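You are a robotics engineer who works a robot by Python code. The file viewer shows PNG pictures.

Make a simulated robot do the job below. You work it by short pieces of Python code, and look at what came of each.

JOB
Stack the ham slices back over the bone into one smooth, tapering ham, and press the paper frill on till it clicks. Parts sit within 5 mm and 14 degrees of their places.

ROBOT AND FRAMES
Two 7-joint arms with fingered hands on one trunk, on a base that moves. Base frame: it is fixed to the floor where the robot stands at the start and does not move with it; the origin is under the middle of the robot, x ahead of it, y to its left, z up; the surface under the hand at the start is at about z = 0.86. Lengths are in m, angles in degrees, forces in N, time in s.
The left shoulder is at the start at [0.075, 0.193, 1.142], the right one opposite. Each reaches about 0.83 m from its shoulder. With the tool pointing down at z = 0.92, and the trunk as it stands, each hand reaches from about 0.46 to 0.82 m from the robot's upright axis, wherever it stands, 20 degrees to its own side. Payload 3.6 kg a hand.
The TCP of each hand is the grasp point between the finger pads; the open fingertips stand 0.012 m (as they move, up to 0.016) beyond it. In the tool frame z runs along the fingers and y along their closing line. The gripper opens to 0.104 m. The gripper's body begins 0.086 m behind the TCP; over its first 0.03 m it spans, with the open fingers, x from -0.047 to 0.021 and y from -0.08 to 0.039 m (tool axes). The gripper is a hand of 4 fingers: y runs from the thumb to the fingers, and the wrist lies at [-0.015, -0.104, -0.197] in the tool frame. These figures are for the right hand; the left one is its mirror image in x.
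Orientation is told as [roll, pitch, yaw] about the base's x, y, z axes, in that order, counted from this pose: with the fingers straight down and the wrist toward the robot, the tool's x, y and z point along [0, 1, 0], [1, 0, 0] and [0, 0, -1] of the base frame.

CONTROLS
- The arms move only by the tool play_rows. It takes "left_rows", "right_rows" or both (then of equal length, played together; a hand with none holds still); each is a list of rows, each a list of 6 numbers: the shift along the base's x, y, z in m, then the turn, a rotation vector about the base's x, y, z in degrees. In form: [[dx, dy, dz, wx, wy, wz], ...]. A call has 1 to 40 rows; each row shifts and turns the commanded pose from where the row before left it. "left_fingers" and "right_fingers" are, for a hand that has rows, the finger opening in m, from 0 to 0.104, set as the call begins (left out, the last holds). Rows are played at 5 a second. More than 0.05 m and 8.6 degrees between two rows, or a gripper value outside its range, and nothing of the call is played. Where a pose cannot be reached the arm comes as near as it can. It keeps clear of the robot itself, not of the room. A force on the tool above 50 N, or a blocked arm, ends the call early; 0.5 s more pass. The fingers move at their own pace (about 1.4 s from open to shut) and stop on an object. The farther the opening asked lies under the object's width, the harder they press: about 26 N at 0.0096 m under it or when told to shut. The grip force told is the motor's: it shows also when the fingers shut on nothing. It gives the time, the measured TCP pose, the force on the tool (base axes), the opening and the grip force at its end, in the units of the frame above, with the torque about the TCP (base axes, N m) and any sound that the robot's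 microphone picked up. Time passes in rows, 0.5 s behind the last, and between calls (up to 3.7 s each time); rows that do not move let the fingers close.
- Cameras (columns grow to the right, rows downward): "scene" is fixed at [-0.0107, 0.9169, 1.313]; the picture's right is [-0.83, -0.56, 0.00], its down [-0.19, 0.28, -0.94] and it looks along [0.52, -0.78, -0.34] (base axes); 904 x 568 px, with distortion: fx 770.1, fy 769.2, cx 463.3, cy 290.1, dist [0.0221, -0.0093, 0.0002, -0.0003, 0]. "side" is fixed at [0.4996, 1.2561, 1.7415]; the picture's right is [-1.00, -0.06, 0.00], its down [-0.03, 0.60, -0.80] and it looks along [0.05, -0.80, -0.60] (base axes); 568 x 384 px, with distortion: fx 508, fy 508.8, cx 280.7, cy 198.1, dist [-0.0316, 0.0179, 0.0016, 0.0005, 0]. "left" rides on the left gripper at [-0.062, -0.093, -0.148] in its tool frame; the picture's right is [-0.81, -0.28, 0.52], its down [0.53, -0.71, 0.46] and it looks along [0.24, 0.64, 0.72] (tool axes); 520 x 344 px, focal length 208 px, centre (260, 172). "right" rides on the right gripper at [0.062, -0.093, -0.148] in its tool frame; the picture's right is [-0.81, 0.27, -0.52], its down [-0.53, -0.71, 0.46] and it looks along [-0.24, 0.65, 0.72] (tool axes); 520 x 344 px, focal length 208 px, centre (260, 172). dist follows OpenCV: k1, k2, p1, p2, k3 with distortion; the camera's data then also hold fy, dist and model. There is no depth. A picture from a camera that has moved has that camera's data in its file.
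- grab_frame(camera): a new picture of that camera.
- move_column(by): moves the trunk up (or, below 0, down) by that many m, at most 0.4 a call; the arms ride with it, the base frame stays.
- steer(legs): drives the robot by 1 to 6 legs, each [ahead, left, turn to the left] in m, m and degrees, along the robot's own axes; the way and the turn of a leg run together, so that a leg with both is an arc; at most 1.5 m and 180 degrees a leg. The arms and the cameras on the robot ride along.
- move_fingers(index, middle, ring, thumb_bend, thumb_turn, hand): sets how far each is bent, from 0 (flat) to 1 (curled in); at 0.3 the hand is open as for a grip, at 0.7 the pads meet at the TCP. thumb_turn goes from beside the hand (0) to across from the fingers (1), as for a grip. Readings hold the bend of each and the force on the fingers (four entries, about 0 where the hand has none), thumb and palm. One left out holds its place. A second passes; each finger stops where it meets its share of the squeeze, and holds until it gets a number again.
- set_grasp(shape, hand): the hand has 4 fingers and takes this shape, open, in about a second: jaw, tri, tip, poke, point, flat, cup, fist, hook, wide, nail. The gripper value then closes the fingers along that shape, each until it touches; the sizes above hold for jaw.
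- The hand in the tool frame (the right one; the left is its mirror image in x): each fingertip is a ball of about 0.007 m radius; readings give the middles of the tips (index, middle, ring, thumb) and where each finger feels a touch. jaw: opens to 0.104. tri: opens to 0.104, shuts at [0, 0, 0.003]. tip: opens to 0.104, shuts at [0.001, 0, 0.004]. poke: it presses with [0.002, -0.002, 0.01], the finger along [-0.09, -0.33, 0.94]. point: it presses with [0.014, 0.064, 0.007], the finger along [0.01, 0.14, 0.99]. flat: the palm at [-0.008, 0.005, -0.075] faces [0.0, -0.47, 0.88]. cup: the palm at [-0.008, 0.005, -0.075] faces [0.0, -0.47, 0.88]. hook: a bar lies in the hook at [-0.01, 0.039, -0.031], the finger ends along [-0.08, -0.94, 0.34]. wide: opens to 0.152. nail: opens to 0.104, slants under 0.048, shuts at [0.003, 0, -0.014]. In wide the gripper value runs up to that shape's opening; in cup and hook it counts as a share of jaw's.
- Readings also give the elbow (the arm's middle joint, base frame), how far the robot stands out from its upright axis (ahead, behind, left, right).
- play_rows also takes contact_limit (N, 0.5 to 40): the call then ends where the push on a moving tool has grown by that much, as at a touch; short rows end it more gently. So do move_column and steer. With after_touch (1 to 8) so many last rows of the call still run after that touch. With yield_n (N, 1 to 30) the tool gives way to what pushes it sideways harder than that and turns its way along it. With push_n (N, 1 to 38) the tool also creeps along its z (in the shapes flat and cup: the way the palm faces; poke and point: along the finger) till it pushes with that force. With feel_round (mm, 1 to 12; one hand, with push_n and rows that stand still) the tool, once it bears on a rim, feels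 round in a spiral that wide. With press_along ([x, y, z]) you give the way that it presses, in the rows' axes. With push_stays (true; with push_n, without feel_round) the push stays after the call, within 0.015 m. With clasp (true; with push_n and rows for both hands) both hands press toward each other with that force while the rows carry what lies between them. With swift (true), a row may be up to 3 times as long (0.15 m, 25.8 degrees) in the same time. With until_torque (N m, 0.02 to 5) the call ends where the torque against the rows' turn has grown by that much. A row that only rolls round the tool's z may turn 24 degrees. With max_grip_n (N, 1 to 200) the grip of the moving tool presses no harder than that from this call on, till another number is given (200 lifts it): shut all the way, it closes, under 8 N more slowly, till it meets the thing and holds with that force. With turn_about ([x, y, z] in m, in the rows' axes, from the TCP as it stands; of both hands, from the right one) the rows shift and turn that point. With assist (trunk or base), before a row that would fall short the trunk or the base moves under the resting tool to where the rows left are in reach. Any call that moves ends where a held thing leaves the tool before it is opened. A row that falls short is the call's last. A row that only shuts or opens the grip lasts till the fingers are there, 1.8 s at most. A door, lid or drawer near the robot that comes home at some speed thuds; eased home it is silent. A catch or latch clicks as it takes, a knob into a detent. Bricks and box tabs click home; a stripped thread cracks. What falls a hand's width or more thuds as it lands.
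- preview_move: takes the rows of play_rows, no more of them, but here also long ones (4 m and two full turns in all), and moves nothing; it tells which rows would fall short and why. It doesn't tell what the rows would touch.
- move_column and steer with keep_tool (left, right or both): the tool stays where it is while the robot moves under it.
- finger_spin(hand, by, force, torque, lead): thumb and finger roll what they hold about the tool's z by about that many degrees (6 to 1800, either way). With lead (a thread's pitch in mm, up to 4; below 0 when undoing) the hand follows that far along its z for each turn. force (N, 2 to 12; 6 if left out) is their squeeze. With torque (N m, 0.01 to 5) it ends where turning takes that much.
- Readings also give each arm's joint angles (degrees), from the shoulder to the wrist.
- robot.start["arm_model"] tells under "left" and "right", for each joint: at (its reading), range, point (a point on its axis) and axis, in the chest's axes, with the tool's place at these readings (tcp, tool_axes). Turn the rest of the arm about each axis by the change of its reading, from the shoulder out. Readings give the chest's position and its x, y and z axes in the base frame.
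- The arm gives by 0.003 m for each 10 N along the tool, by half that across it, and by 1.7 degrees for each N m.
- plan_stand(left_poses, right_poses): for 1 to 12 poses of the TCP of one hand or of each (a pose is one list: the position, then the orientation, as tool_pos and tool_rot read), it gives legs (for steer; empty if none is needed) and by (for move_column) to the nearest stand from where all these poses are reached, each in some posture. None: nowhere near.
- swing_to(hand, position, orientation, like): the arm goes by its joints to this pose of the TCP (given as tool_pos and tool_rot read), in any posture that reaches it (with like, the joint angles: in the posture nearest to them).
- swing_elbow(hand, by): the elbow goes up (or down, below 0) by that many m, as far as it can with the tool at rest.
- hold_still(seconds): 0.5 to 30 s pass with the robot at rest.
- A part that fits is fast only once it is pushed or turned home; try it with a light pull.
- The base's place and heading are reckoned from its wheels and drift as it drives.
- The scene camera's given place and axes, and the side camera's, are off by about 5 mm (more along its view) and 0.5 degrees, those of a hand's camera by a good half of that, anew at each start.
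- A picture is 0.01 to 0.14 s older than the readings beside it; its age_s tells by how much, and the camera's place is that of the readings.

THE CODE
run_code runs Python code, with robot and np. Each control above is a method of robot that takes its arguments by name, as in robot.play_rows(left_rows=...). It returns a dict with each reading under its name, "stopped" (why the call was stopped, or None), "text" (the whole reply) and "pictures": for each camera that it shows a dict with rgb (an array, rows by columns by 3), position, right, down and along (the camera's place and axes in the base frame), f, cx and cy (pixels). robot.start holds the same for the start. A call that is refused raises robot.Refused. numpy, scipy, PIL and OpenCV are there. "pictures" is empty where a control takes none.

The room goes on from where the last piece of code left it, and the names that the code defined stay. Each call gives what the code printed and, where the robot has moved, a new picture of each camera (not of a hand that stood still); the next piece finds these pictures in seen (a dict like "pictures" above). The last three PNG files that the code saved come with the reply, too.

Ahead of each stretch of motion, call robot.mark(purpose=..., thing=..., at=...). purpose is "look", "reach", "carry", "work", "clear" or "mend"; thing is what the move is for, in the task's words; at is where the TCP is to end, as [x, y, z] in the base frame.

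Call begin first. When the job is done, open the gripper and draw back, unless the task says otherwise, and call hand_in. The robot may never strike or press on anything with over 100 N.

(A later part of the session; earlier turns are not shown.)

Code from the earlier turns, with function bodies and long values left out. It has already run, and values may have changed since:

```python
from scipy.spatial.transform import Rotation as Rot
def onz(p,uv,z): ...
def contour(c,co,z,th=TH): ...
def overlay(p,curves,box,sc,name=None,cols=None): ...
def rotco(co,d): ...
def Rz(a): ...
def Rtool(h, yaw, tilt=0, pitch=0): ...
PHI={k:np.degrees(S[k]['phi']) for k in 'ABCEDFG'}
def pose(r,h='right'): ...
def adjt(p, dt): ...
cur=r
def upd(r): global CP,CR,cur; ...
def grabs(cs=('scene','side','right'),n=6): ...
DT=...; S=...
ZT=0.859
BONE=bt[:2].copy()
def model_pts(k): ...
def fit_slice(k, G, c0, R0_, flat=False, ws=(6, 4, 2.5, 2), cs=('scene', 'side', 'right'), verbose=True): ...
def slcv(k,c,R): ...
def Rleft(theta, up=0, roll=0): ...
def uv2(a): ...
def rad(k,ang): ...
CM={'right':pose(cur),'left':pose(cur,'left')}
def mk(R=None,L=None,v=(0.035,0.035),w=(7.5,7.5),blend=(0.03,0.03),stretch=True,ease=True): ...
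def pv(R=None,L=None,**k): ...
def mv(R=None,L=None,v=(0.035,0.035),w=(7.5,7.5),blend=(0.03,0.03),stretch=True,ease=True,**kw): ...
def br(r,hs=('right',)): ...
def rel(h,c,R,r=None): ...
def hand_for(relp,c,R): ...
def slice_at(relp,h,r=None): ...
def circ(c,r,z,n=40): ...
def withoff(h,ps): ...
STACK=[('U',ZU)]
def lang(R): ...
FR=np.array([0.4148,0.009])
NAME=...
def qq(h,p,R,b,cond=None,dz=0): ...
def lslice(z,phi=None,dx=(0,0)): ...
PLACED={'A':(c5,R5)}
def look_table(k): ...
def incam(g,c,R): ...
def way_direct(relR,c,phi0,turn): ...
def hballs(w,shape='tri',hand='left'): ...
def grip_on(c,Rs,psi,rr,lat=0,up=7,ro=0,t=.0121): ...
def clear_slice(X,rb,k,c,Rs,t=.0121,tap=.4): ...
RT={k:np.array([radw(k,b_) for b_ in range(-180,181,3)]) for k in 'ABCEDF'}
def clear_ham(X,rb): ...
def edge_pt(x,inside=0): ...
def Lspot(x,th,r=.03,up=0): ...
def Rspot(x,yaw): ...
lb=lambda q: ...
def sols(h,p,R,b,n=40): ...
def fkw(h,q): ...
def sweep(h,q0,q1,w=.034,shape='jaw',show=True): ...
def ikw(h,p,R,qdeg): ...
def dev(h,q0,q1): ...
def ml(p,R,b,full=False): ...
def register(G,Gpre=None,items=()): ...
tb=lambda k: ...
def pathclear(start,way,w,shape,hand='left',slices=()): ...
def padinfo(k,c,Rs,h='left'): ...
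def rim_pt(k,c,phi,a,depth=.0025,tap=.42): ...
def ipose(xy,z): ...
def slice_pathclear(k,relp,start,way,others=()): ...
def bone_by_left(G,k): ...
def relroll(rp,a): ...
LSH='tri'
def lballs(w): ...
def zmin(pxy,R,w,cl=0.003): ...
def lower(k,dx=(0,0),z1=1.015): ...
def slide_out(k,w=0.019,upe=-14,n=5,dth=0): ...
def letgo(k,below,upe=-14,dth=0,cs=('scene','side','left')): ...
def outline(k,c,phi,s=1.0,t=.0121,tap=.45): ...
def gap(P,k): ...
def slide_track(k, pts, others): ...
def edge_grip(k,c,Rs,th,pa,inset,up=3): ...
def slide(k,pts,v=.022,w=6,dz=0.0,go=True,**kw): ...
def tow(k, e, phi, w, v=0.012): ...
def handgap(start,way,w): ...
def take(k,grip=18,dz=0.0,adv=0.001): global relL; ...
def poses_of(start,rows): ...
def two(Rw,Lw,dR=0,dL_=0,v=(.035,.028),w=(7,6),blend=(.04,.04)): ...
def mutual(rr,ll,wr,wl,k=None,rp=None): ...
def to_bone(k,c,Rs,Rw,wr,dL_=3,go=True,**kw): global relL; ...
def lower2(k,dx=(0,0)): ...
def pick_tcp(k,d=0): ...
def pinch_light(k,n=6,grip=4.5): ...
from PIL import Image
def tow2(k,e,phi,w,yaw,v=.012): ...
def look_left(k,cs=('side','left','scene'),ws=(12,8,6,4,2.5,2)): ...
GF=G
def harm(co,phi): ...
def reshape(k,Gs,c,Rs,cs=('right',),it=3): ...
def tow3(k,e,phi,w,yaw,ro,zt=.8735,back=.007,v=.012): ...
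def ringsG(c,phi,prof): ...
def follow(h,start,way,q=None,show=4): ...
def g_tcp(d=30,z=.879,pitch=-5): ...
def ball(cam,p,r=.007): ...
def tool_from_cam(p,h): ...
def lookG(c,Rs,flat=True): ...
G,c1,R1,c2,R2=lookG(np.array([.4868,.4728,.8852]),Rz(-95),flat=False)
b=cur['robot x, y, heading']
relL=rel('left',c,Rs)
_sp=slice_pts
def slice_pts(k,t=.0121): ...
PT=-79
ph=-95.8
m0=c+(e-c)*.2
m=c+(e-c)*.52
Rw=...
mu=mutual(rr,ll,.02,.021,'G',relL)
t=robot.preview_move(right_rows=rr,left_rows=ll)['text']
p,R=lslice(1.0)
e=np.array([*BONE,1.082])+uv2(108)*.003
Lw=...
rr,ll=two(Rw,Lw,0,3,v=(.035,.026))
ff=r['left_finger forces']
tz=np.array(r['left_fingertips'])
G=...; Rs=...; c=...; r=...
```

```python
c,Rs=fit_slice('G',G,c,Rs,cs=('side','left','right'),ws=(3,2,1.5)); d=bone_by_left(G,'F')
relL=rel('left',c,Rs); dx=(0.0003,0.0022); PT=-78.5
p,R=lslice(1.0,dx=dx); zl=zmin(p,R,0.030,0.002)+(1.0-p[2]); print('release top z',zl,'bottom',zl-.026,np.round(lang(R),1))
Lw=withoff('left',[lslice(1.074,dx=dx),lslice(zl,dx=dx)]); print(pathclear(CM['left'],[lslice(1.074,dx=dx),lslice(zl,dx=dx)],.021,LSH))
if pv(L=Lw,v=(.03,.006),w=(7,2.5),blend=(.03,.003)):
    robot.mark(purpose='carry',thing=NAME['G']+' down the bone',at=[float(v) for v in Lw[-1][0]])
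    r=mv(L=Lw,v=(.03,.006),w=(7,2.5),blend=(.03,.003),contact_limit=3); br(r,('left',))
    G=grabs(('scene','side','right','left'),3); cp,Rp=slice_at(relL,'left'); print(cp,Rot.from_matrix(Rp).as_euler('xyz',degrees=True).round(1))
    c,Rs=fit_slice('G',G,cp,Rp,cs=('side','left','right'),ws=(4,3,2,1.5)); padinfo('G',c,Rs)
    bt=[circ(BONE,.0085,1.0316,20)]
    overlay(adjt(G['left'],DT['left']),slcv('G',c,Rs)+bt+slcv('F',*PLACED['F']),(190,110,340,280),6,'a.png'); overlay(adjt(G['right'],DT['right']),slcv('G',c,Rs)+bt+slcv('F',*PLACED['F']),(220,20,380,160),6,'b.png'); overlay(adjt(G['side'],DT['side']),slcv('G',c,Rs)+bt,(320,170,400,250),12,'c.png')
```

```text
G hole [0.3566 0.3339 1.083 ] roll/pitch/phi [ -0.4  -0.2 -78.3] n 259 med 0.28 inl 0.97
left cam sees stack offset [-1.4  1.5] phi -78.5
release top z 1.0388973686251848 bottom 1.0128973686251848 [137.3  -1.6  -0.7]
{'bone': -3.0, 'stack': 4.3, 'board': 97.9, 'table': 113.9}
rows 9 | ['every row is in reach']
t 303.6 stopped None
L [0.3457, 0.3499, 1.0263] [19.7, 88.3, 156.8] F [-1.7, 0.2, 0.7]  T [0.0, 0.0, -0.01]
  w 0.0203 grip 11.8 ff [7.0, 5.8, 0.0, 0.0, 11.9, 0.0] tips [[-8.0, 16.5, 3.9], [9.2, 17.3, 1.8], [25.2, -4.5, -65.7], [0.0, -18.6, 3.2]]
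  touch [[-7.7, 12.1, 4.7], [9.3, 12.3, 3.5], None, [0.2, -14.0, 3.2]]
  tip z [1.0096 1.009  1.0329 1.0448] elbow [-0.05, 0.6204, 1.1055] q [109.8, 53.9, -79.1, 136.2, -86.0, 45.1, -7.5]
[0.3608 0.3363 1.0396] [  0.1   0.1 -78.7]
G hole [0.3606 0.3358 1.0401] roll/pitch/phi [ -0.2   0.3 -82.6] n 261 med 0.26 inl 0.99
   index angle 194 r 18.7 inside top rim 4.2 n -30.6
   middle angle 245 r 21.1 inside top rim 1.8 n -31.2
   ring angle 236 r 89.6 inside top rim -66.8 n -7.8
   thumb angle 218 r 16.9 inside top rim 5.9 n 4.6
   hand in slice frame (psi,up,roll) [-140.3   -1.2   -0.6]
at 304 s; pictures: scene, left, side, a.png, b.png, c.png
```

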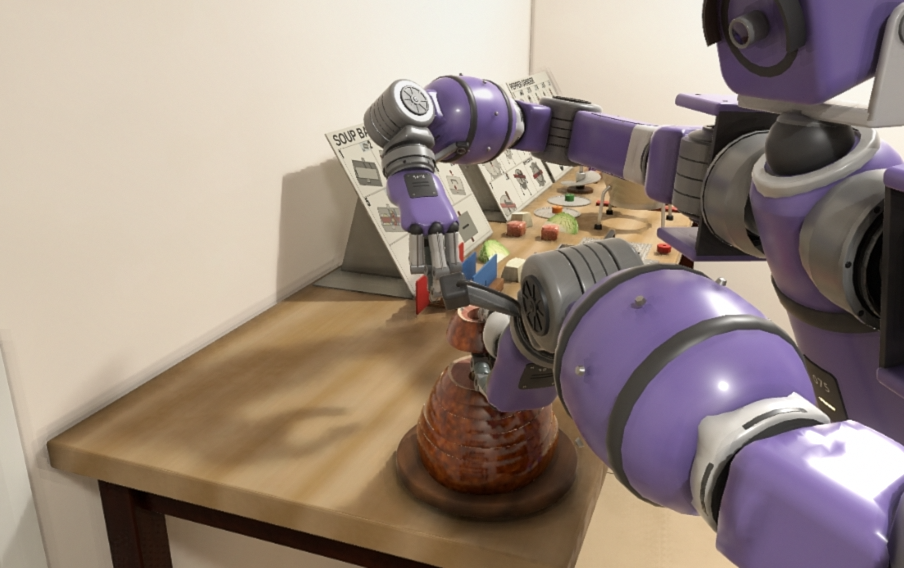

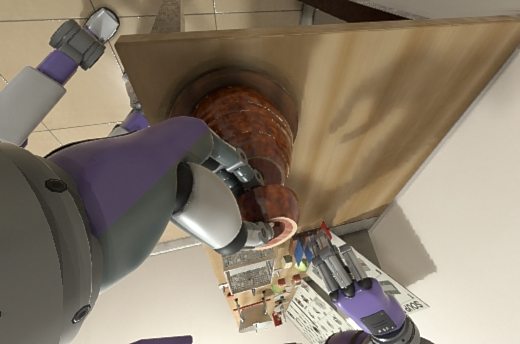

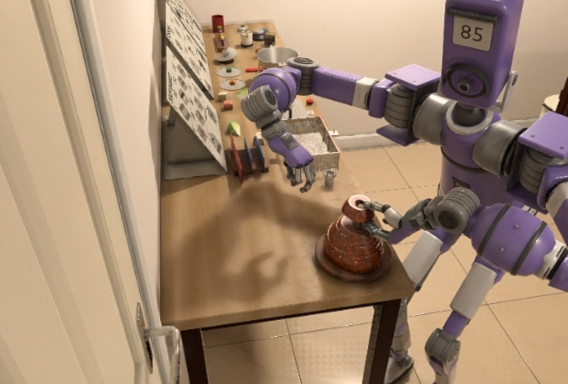

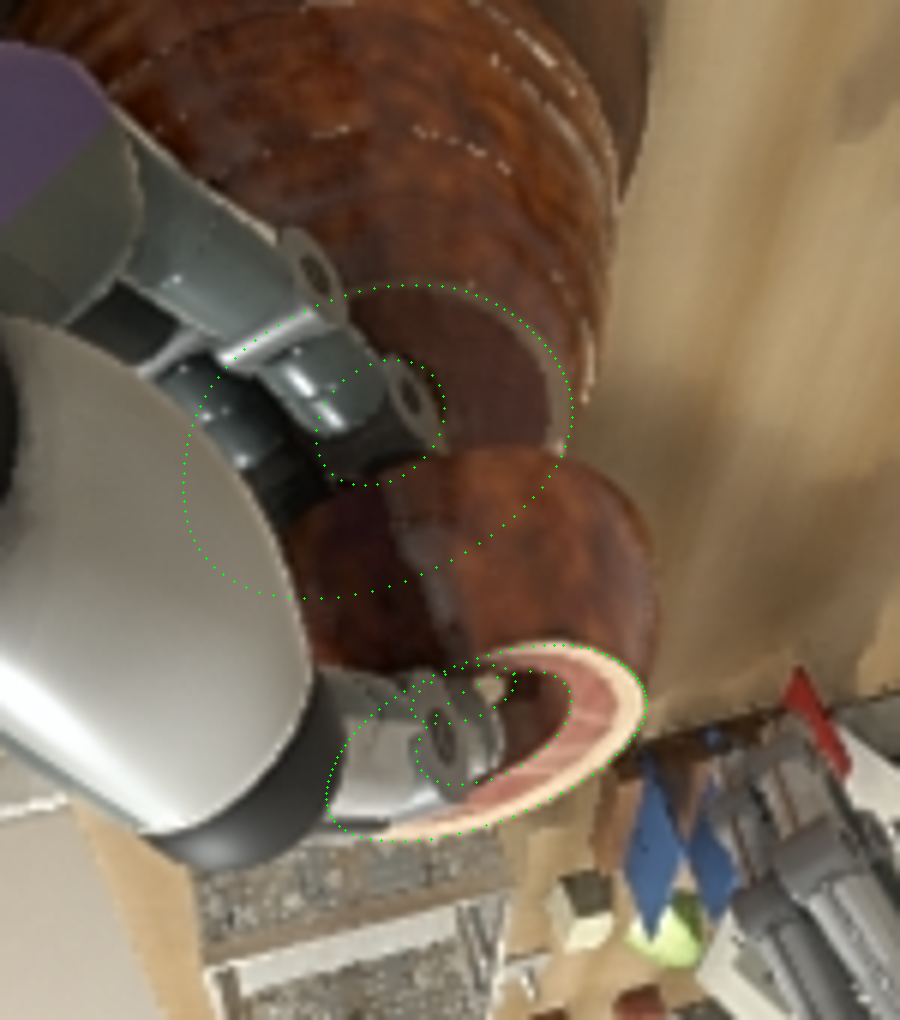

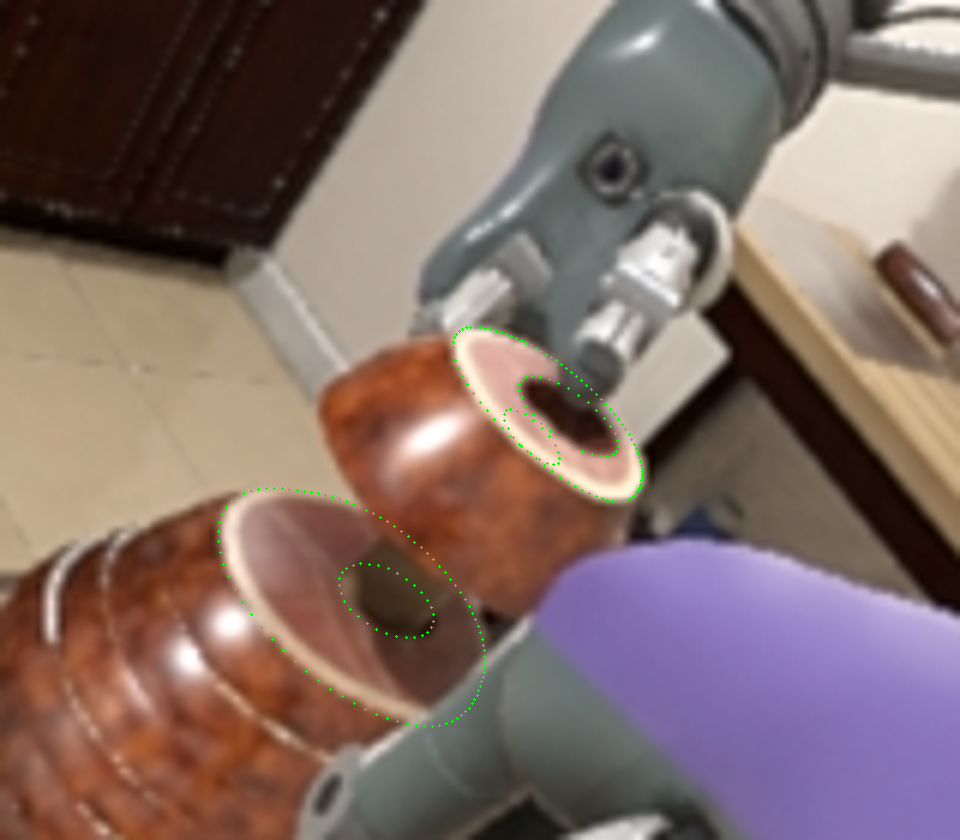

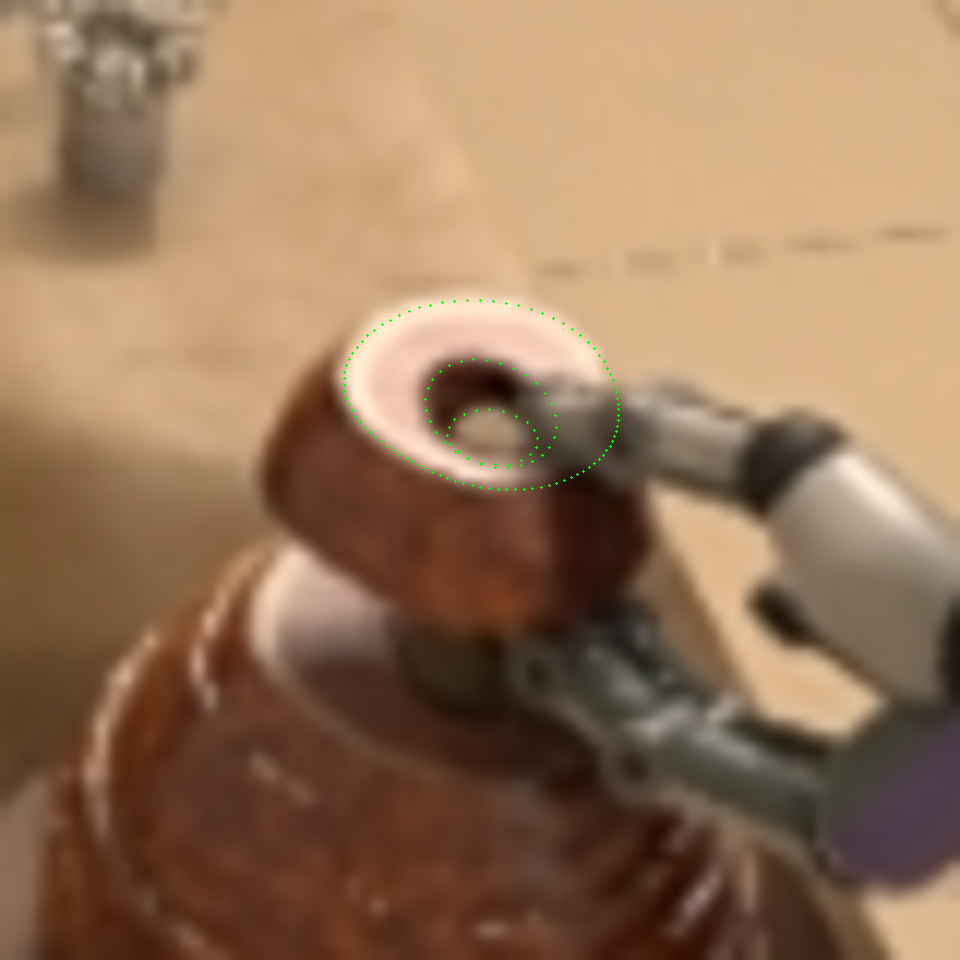

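```python
way=slide_out('F',w=.030,upe=-14,dth=-14)
for q,Rt in way: print(np.round(q,4),np.round(lang(Rt),1),'tip above stack',round((q+Rt@[0,.022,.004])[2]-.007-STACK[-1][1],4))
Lw=withoff('left',way); old=CM['left']; CM['left']=(old[0]+[0,0,0.001],old[1])
rows=[[0,0,0.001,0,0,0],[0]*6]+mk(L=Lw,v=(.03,.007),w=(7,3.5),blend=(.03,.004))['left_rows']; CM['left']=old
t=robot.preview_move(left_rows=rows)['text']; print([l for l in t.split('\n') if 'fingertips' not in l])
if 'short' not in t:
    robot.mark(purpose='clear',thing=NAME['G'],at=[float(v) for v in Lw[-1][0]])
    r=upd(robot.play_rows(left_rows=rows,left_fingers=0.030,contact_limit=15)); CM['left']=pose(r,'left') if r['stopped'] else Lw[-1]; br(r,('left',))
    G=grabs(('scene','side','left','right'),3)
    c,Rs=fit_slice('G',G,[*BONE,1.0015],Rz(-78),cs=('side','left','right'),ws=(5,4,2.5,2))
    overlay(adjt(G['left'],DT['left']),slcv('G',c,Rs),(190,130,340,280),6,'a.png'); overlay(adjt(G['right'],DT['right']),slcv('G',c,Rs),(190,50,350,200),6,'b.png'); overlay(adjt(G['side'],DT['side']),slcv('G',c,Rs),(315,190,400,285),10,'c.png')
```

```text
[0.3447 0.3519 1.022 ] [137.1  -5.1  -0.5] tip above stack 0.0167
[0.3438 0.3539 1.0188] [137.1  -8.5  -0.3] tip above stack 0.0135
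[0.3428 0.3559 1.0161] [137.1 -12.   -0.2] tip above stack 0.0108
[0.3414 0.3583 1.0125] [137.1 -14.   -0.1] tip above stack 0.0072
[0.3394 0.3613 1.0096] [137.1 -14.    0. ] tip above stack 0.0043
[0.3274 0.3797 1.0136] [137.1 -14.    0. ] tip above stack 0.0083
['every row is in reach']
t 307.2 stopped None
L [0.325, 0.3791, 1.0135] [0.6, 75.7, 138.1] F [0.4, 0.1, 0.3]  T [0.0, -0.01, 0.02]
  w 0.0295 grip 0.0 ff [0.0, 0.0, 0.0, 0.0, 0.0, 0.1] tips [[-7.4, 22.0, 4.0], [8.7, 21.6, 4.1], [25.1, -6.3, -56.9], [0.0, -23.5, 3.7]]
  tip z [0.9912 0.9916 1.0337 1.0354] elbow [-0.0575, 0.6236, 1.1294] q [115.9, 54.8, -80.0, 134.7, -81.9, 57.9, -8.1]
G hole [0.3591 0.3328 1.002 ] roll/pitch/phi [  0.3   0.1 -85. ] n 219 med 0.19 inl 0.94
at 307 s; pictures: scene, left, side, a.png, b.png, c.png
```

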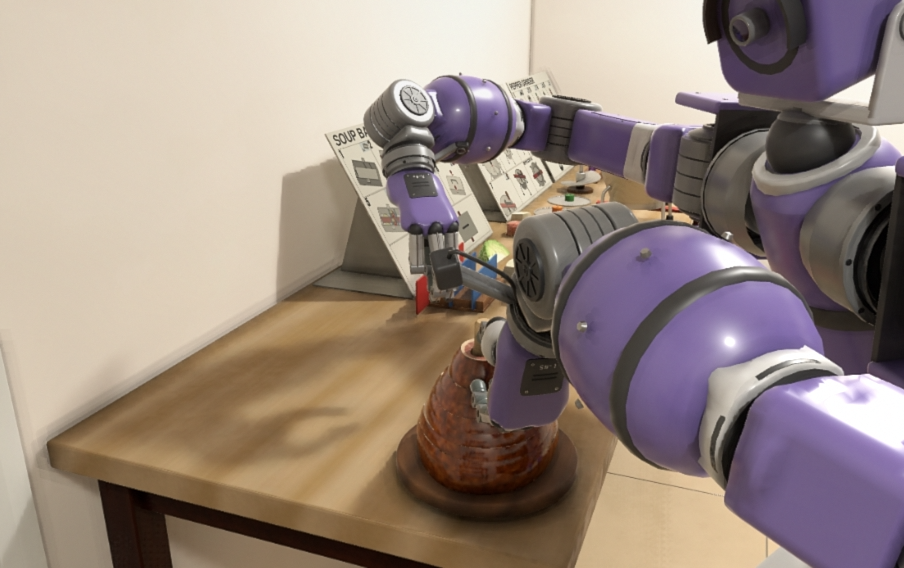

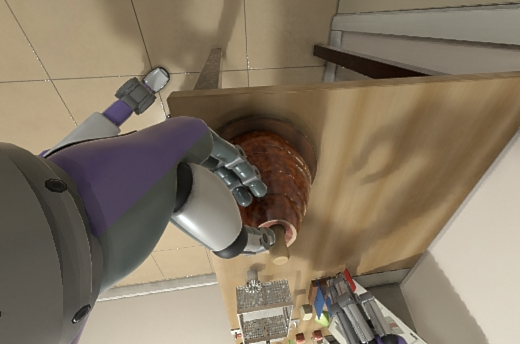

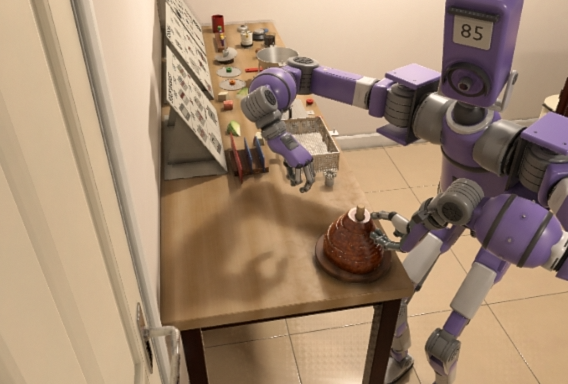

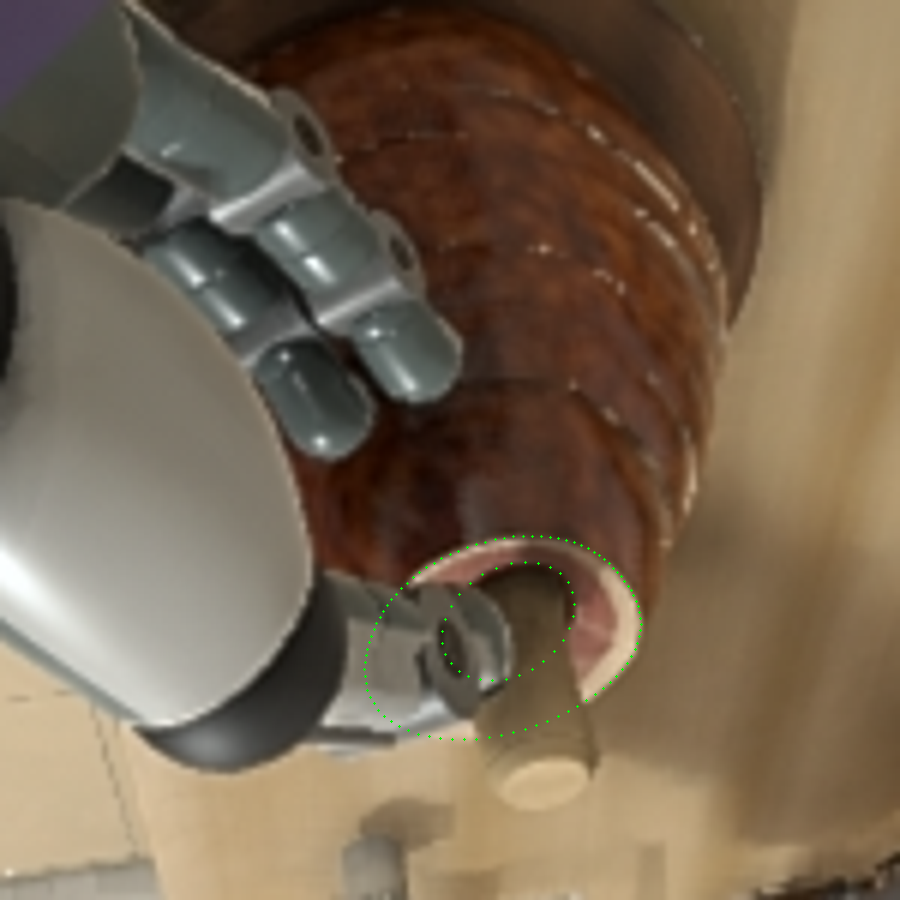

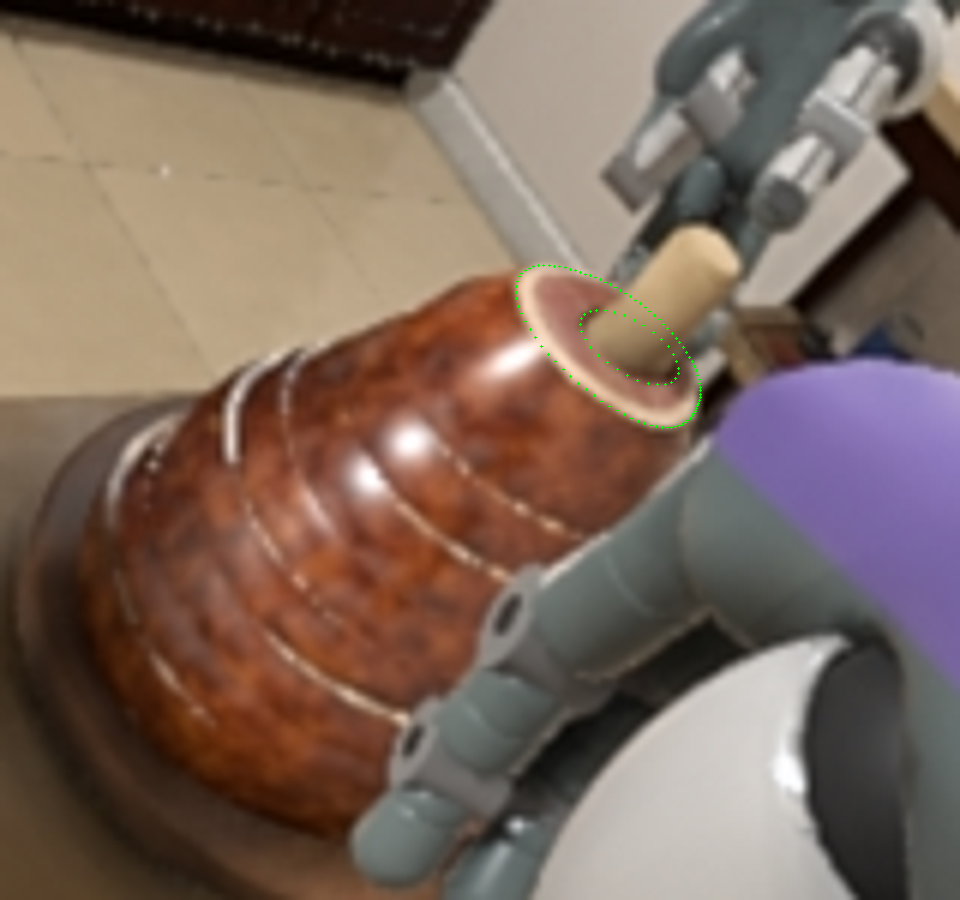

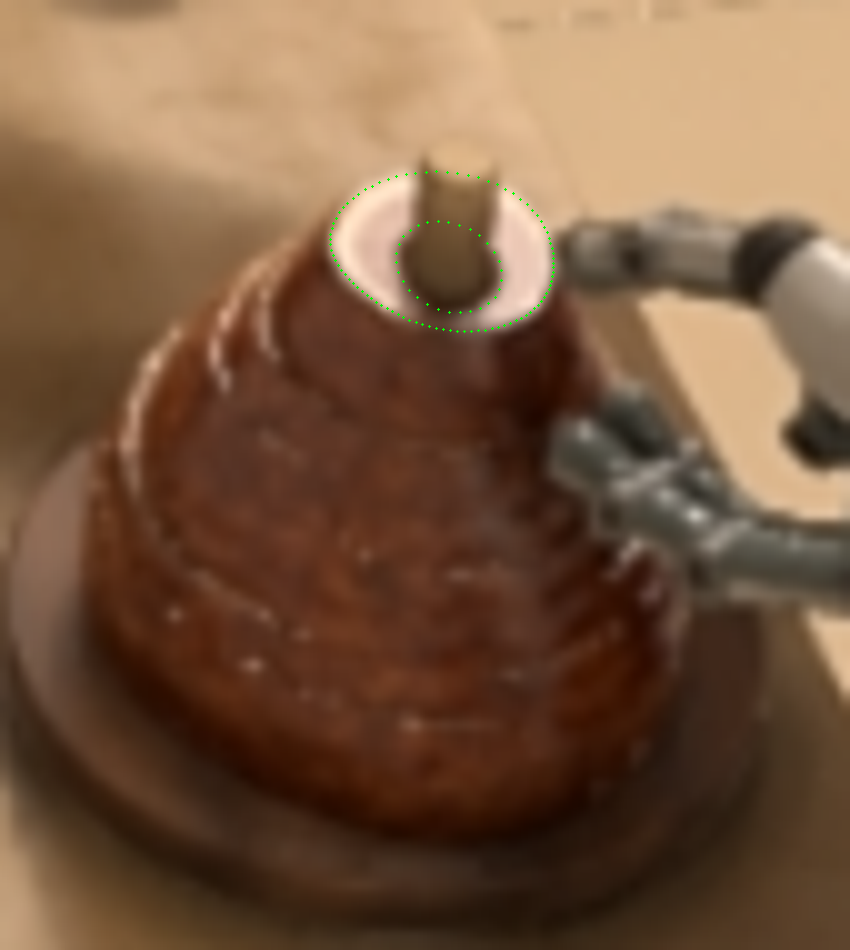

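```python
STACK.append(('G',1.0018)); PLACED['G']=(c,Rs)
RT['G']=np.array([rad('G',a+85+PHI['G']) for a in np.arange(-180,181,3)])
G=grabs(('scene','side','left','right'),8); GG=G
for cs in [('right',),('side',),('left',),('right','side'),('right','side','left')]:
    for p0 in (-76,-88):
        print(cs,p0,end=' '); fit_slice('G',G,[*c[:2],1.002],Rz(p0),flat=True,cs=cs,ws=(4,3,2,1.5,1.5))
X=reshape('G',G,np.array([*c[:2],1.002]),Rz(-84),cs=('right',)); print(harm(X[4],0))
Image.fromarray(G['right']['rgb'].astype(np.uint8)).crop((250,70,330,140)).resize((80*13,70*13),Image.BICUBIC).save('a.png')
overlay(adjt(G['right'],DT['right']),slcv('G',c,Rz(-76)),(250,70,330,140),13,'b.png')
overlay(adjt(G['right'],DT['right']),slcv('G',c,Rz(-85)),(250,70,330,140),13,'c.png')
```

```text
('right',) -76 G hole [0.359  0.3329 1.002 ] roll/pitch/phi [ -0.    0.  -84.6] n 70 med 0.15 inl 0.94
('right',) -88 G hole [0.359  0.3329 1.002 ] roll/pitch/phi [ -0.    0.  -84.5] n 70 med 0.14 inl 0.94
('side',) -76 G hole [0.3594 0.3334 1.002 ] roll/pitch/phi [  0.   -0.  -86.9] n 92 med 0.1 inl 1.0
('side',) -88 G hole [0.3594 0.3334 1.002 ] roll/pitch/phi [  0.   -0.  -86.9] n 92 med 0.1 inl 0.99
('left',) -76 G hole [0.359  0.3326 1.002 ] roll/pitch/phi [  0.   -0.  -84.8] n 64 med 0.2 inl 0.98
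('left',) -88 G hole [0.359  0.3326 1.002 ] roll/pitch/phi [  0.   -0.  -85.1] n 63 med 0.16 inl 0.95
('right', 'side') -76 G hole [0.3592 0.3329 1.002 ] roll/pitch/phi [ -0.    0.  -85.1] n 160 med 0.14 inl 0.96
('right', 'side') -88 G hole [0.3592 0.3329 1.002 ] roll/pitch/phi [ -0.    0.  -85.2] n 160 med 0.12 inl 0.96
('right', 'side', 'left') -76 G hole [0.3591 0.3327 1.002 ] roll/pitch/phi [  0.   0. -85.] n 219 med 0.15 inl 0.97
('right', 'side', 'left') -88 G hole [0.3591 0.3328 1.002 ] roll/pitch/phi [  0.   0. -85.] n 219 med 0.15 inl 0.97
hole [-11727.6708  -5851.8394] 16372982.8 11612044.5 axis -104.6 nH 1 nO 1 r0 4491612.2 [(np.float64(4426980.1), np.float64(124.3)), (np.float64(4429972.9), np.float64(-57.7)), (np.float64(0.5), np.float64(-7.7))]
[(np.float64(4426980.1), np.float64(19.7)), (np.float64(4429972.9), np.float64(17.6)), (np.float64(0.5), np.float64(7.7))]
at 307 s; pictures: a.png, b.png, c.png
```

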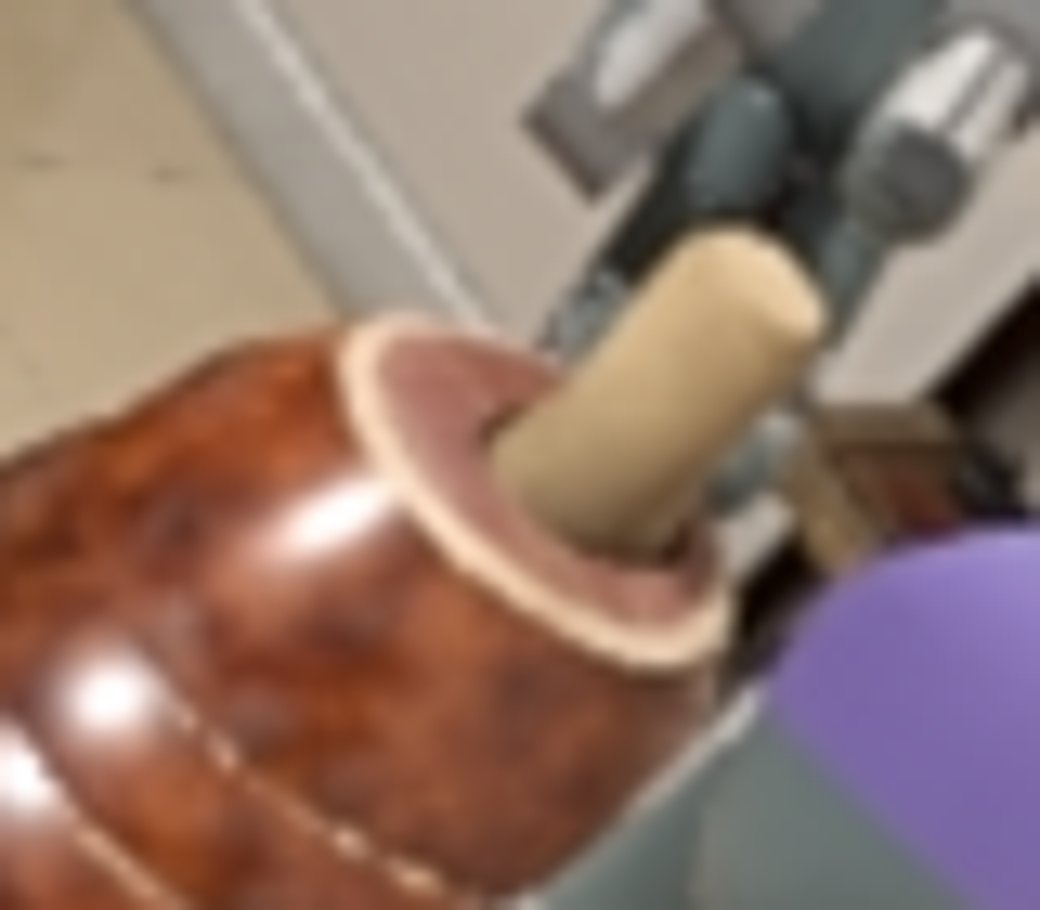

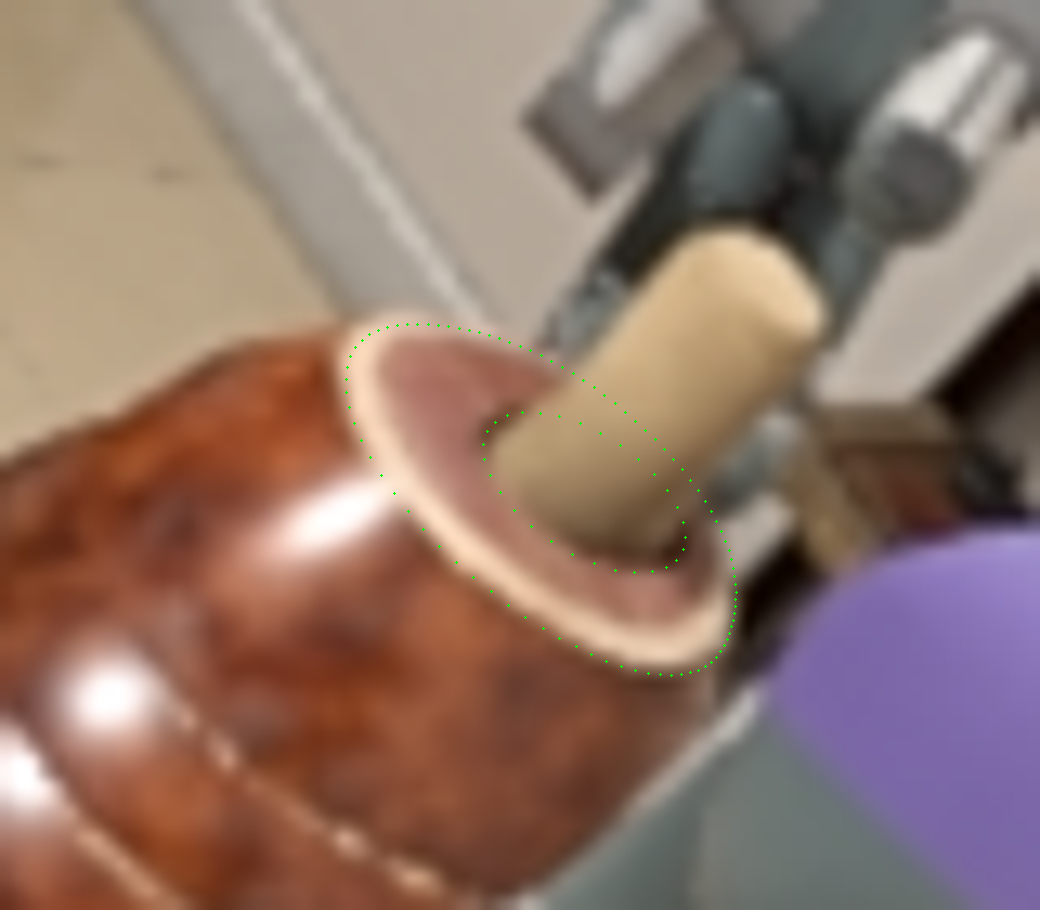

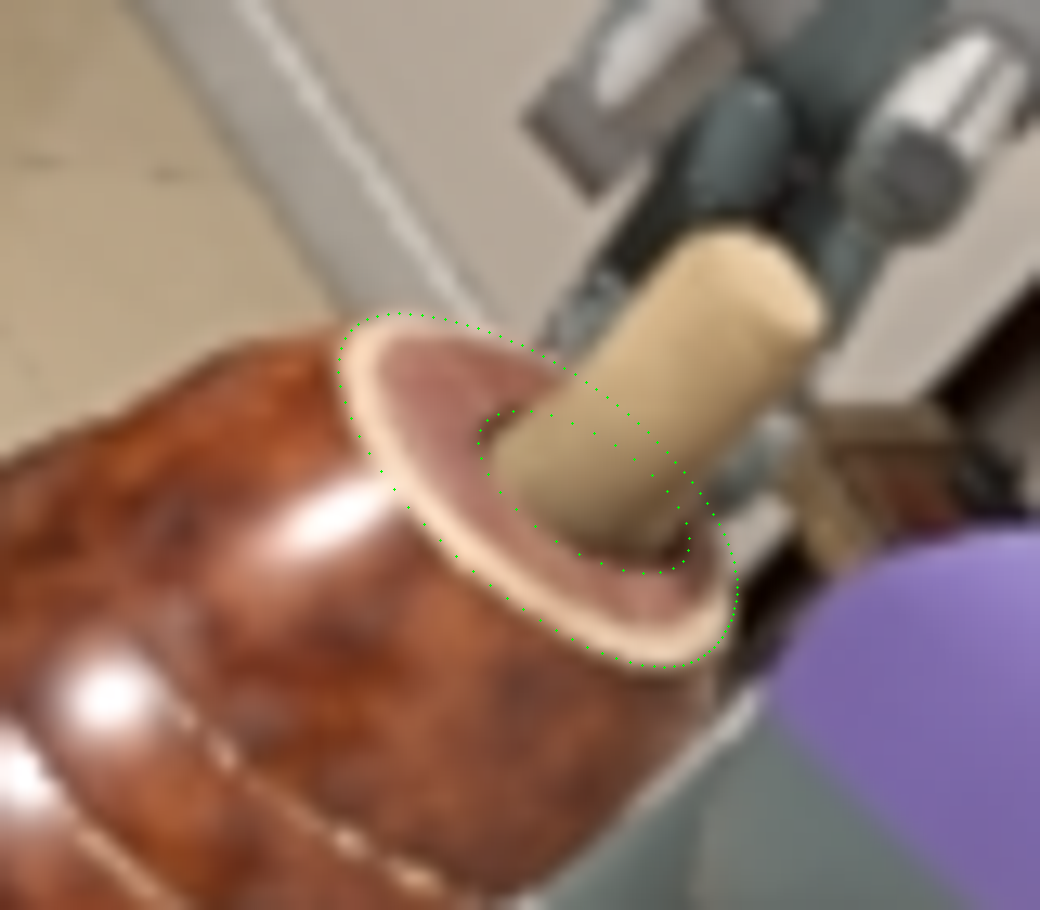

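```python
Cs=adjt(GF['scene'],DT['scene']); Cd=adjt(GG['side'],DT['side'])
print('basket bottom',onz(Cs,np.array([[524,326.],[617,338]]),ZT),onz(Cd,np.array([[288,174.],[338.5,170]]),ZT))
for z in (.925,.93,.935): print(z,onz(Cs,np.array([[524,287.],[622,302]]),z)[:,:2],onz(Cd,np.array([[287,157.],[339.5,152.7]]),z)[:,:2])
def frill_cv(c,R=np.eye(3)):
    a=np.linspace(0,2*np.pi,40)
    return [np.array(c)+np.c_[r*np.cos(a),r*np.sin(a),0*a+z]@R.T for r,z in ((.013,0),(.013,.026),(.0213,.035),(.0135,.043))]
Gs=grabs(('scene',),6)
fr=np.array([*FR,ZT])
overlay(adjt(globals().get('GS0',GF)['scene'],DT['scene']),frill_cv(fr),(545,305,610,365),15,'a.png'); overlay(Cd,frill_cv(fr),(305,150,355,195),18,'b.png')
b=cur['robot x, y, heading']
for yaw in (180,188,194):
    for pitch in (0,-8):
        print(yaw,pitch,[qq('right',(*FR,z),Rtool('right',yaw,0,pitch),b)[:2] for z in (.876,.92)],qq('right',(*BONE,1.05),Rtool('right',yaw,0,pitch),b)[:2])
```

```text
basket bottom [[ 0.5214 -0.0387  0.859 ]
 [ 0.386  -0.0782  0.859 ]] [[ 0.5402 -0.0384  0.859 ]
 [ 0.3838 -0.0702  0.859 ]]
0.925 [[ 0.52   -0.0317]
 [ 0.3749 -0.0579]] [[ 0.5437 -0.0318]
 [ 0.3856 -0.0659]]
0.93 [[ 0.5132 -0.0197]
 [ 0.37   -0.0456]] [[ 0.5434 -0.0239]
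 [ 0.3862 -0.0579]]
0.935 [[ 0.5065 -0.0077]
 [ 0.3651 -0.0332]] [[ 0.543  -0.0161]
 [ 0.3869 -0.0498]]
180 0 [([89.0, 107.0, -80.0, 133.0, 118.0, -83.0, -116.0], 10), ([92.0, 110.0, -74.0, 135.0, 124.0, -90.0, -114.0], 9)] ([123.0, 40.0, -74.0, 108.0, 132.0, -90.0, -62.0], 25)
180 -8 [([100.0, 104.0, -91.0, 127.0, 122.0, -90.0, -118.0], 17), ([102.0, 106.0, -84.0, 129.0, 128.0, -97.0, -115.0], 15)] ([119.0, 41.0, -72.0, 105.0, 136.0, -90.0, -66.0], 24)
188 0 [([88.0, 105.0, -78.0, 134.0, 116.0, -87.0, -119.0], 9), ([91.0, 108.0, -72.0, 136.0, 122.0, -94.0, -117.0], 8)] ([124.0, 38.0, -76.0, 105.0, 133.0, -93.0, -69.0], 21)
188 -8 [([99.0, 101.0, -90.0, 128.0, 120.0, -94.0, -121.0], 16), ([102.0, 103.0, -83.0, 130.0, 126.0, -100.0, -117.0], 14)] ([120.0, 38.0, -73.0, 101.0, 138.0, -95.0, -72.0], 20)
194 0 [([87.0, 103.0, -77.0, 135.0, 114.0, -89.0, -122.0], 9), ([90.0, 106.0, -70.0, 136.0, 121.0, -96.0, -120.0], 7)] ([126.0, 36.0, -78.0, 103.0, 135.0, -96.0, -74.0], 19)
194 -8 [([99.0, 99.0, -89.0, 128.0, 118.0, -96.0, -123.0], 15), ([101.0, 101.0, -82.0, 130.0, 125.0, -103.0, -119.0], 12)] ([121.0, 36.0, -75.0, 99.0, 139.0, -98.0, -77.0], 17)
at 307 s; pictures: a.png, b.png
```

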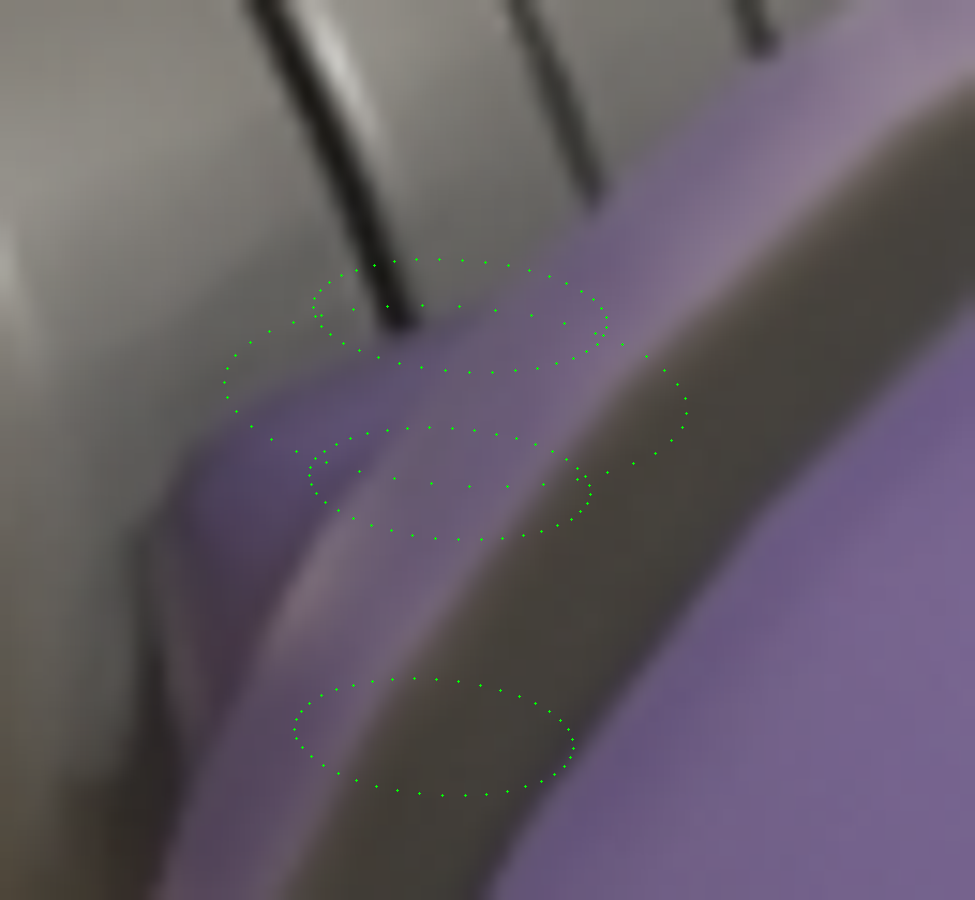

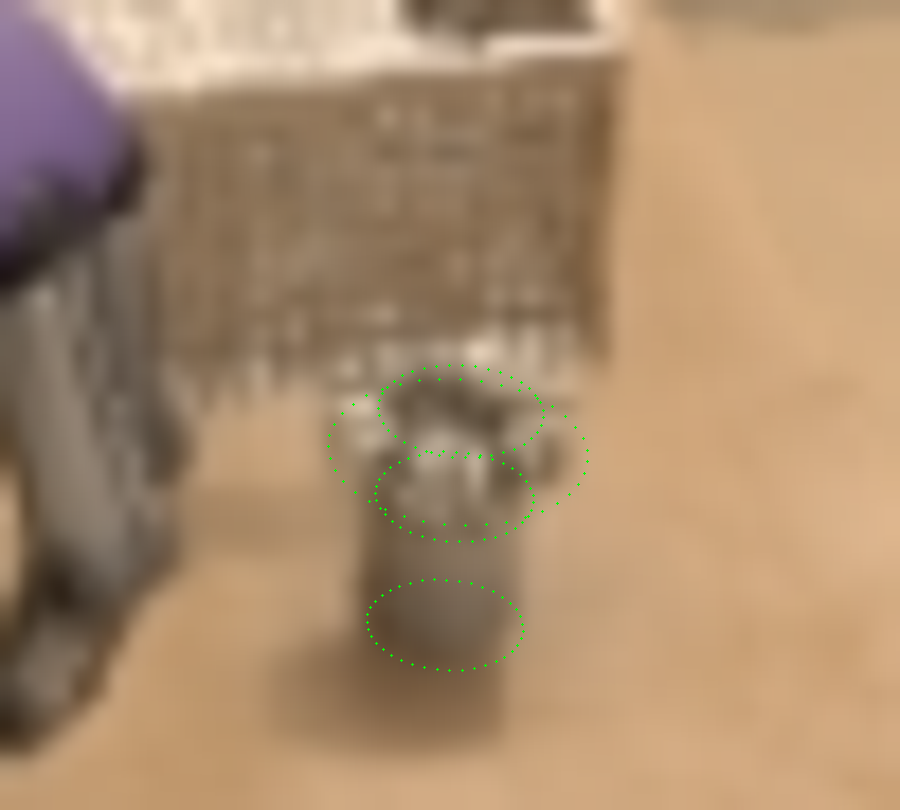

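```python
FR=np.array([.4155,.0045]); NAME['frill']='paper frill'
RF=Rtool('right',168,0,-8)
Rw=withoff('right',[(np.array([.455,.085,.985]),Rtool('right',160,0,-7)),(np.array([*FR,.935]),RF)])
Lw=withoff('left',[(np.array([.308,.435,1.012]),Rleft(133,-12)),(np.array([.345,.51,.935]),Rleft(124,-4))])
rr,ll=two(Rw,Lw,0,0,v=(.03,.022),w=(6,5)); print(pathclear(CM['left'],Lw,.03,LSH),mutual(rr,ll,.056,.03))
t=robot.preview_move(right_rows=rr,left_rows=ll)['text']; print(len(rr),[l for l in t.split('\n') if 'fingertips' not in l])
if 'short' not in t:
    robot.mark(purpose='reach',thing=NAME['frill'],at=[float(v) for v in Rw[-1][0]])
    r=upd(robot.play_rows(right_rows=rr,left_rows=ll,right_fingers=.056)); CM['right']=Rw[-1]; CM['left']=Lw[-1]; br(r,('right','left'))
    G=grabs(('scene','side','right'),6); fr=np.array([*FR,ZT])
    overlay(adjt(G['right'],DT['right']),frill_cv(fr),(160,170,300,310),7,'a.png'); overlay(adjt(G['scene'],DT['scene']),frill_cv(fr),(535,285,620,365),12,'b.png')
    Image.fromarray(G['scene']['rgb'].astype(np.uint8)).crop((385,305,590,530)).resize((205*5,225*5),Image.BICUBIC).save('c.png')
```

```text
{'bone': 31.1, 'stack': 18.6, 'board': 79.9, 'table': 73.6} [182, 218, 259, 298, 335, 368, 400, 435, 453]
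9 ['every row is in reach']
t 309.4 stopped None
R [0.4186, 0.0055, 0.933] [0.0, -7.7, 168.0] F [-0.8, 0.5, 0.4]  T [-0.01, -0.02, 0.02]
  w 0.0571 grip 0.1 ff [0.0, 0.1, 0.0, 0.0, 0.0, 0.0] tips [[8.0, 34.8, 4.3], [-9.2, 36.0, 3.8], [-25.9, -7.3, -55.5], [-0.6, -36.2, 2.2]]
  tip z [0.9334 0.9341 0.987  0.926 ] elbow [0.3858, -0.2437, 1.1442] q [115.2, 111.5, -90.8, 127.8, 130.7, -97.9, -106.4]
L [0.3471, 0.5087, 0.9338] [-0.4, 86.3, 123.4] F [-0.9, -0.2, -0.4]  T [0.0, 0.0, -0.02]
  w 0.0295 grip 0.1 ff [0.0, 0.0, 0.1, 0.0, 0.1, 0.0] tips [[-7.4, 22.0, 4.0], [8.7, 21.6, 4.1], [25.7, -6.1, -55.2], [0.0, -23.5, 3.7]]
  tip z [0.9116 0.912  0.9434 0.957 ] elbow [-0.0563, 0.6124, 1.0674] q [99.3, 53.6, -76.5, 96.2, -57.0, 65.5, -70.6]
at 309 s; pictures: scene, right, left, side, a.png, b.png, c.png
```

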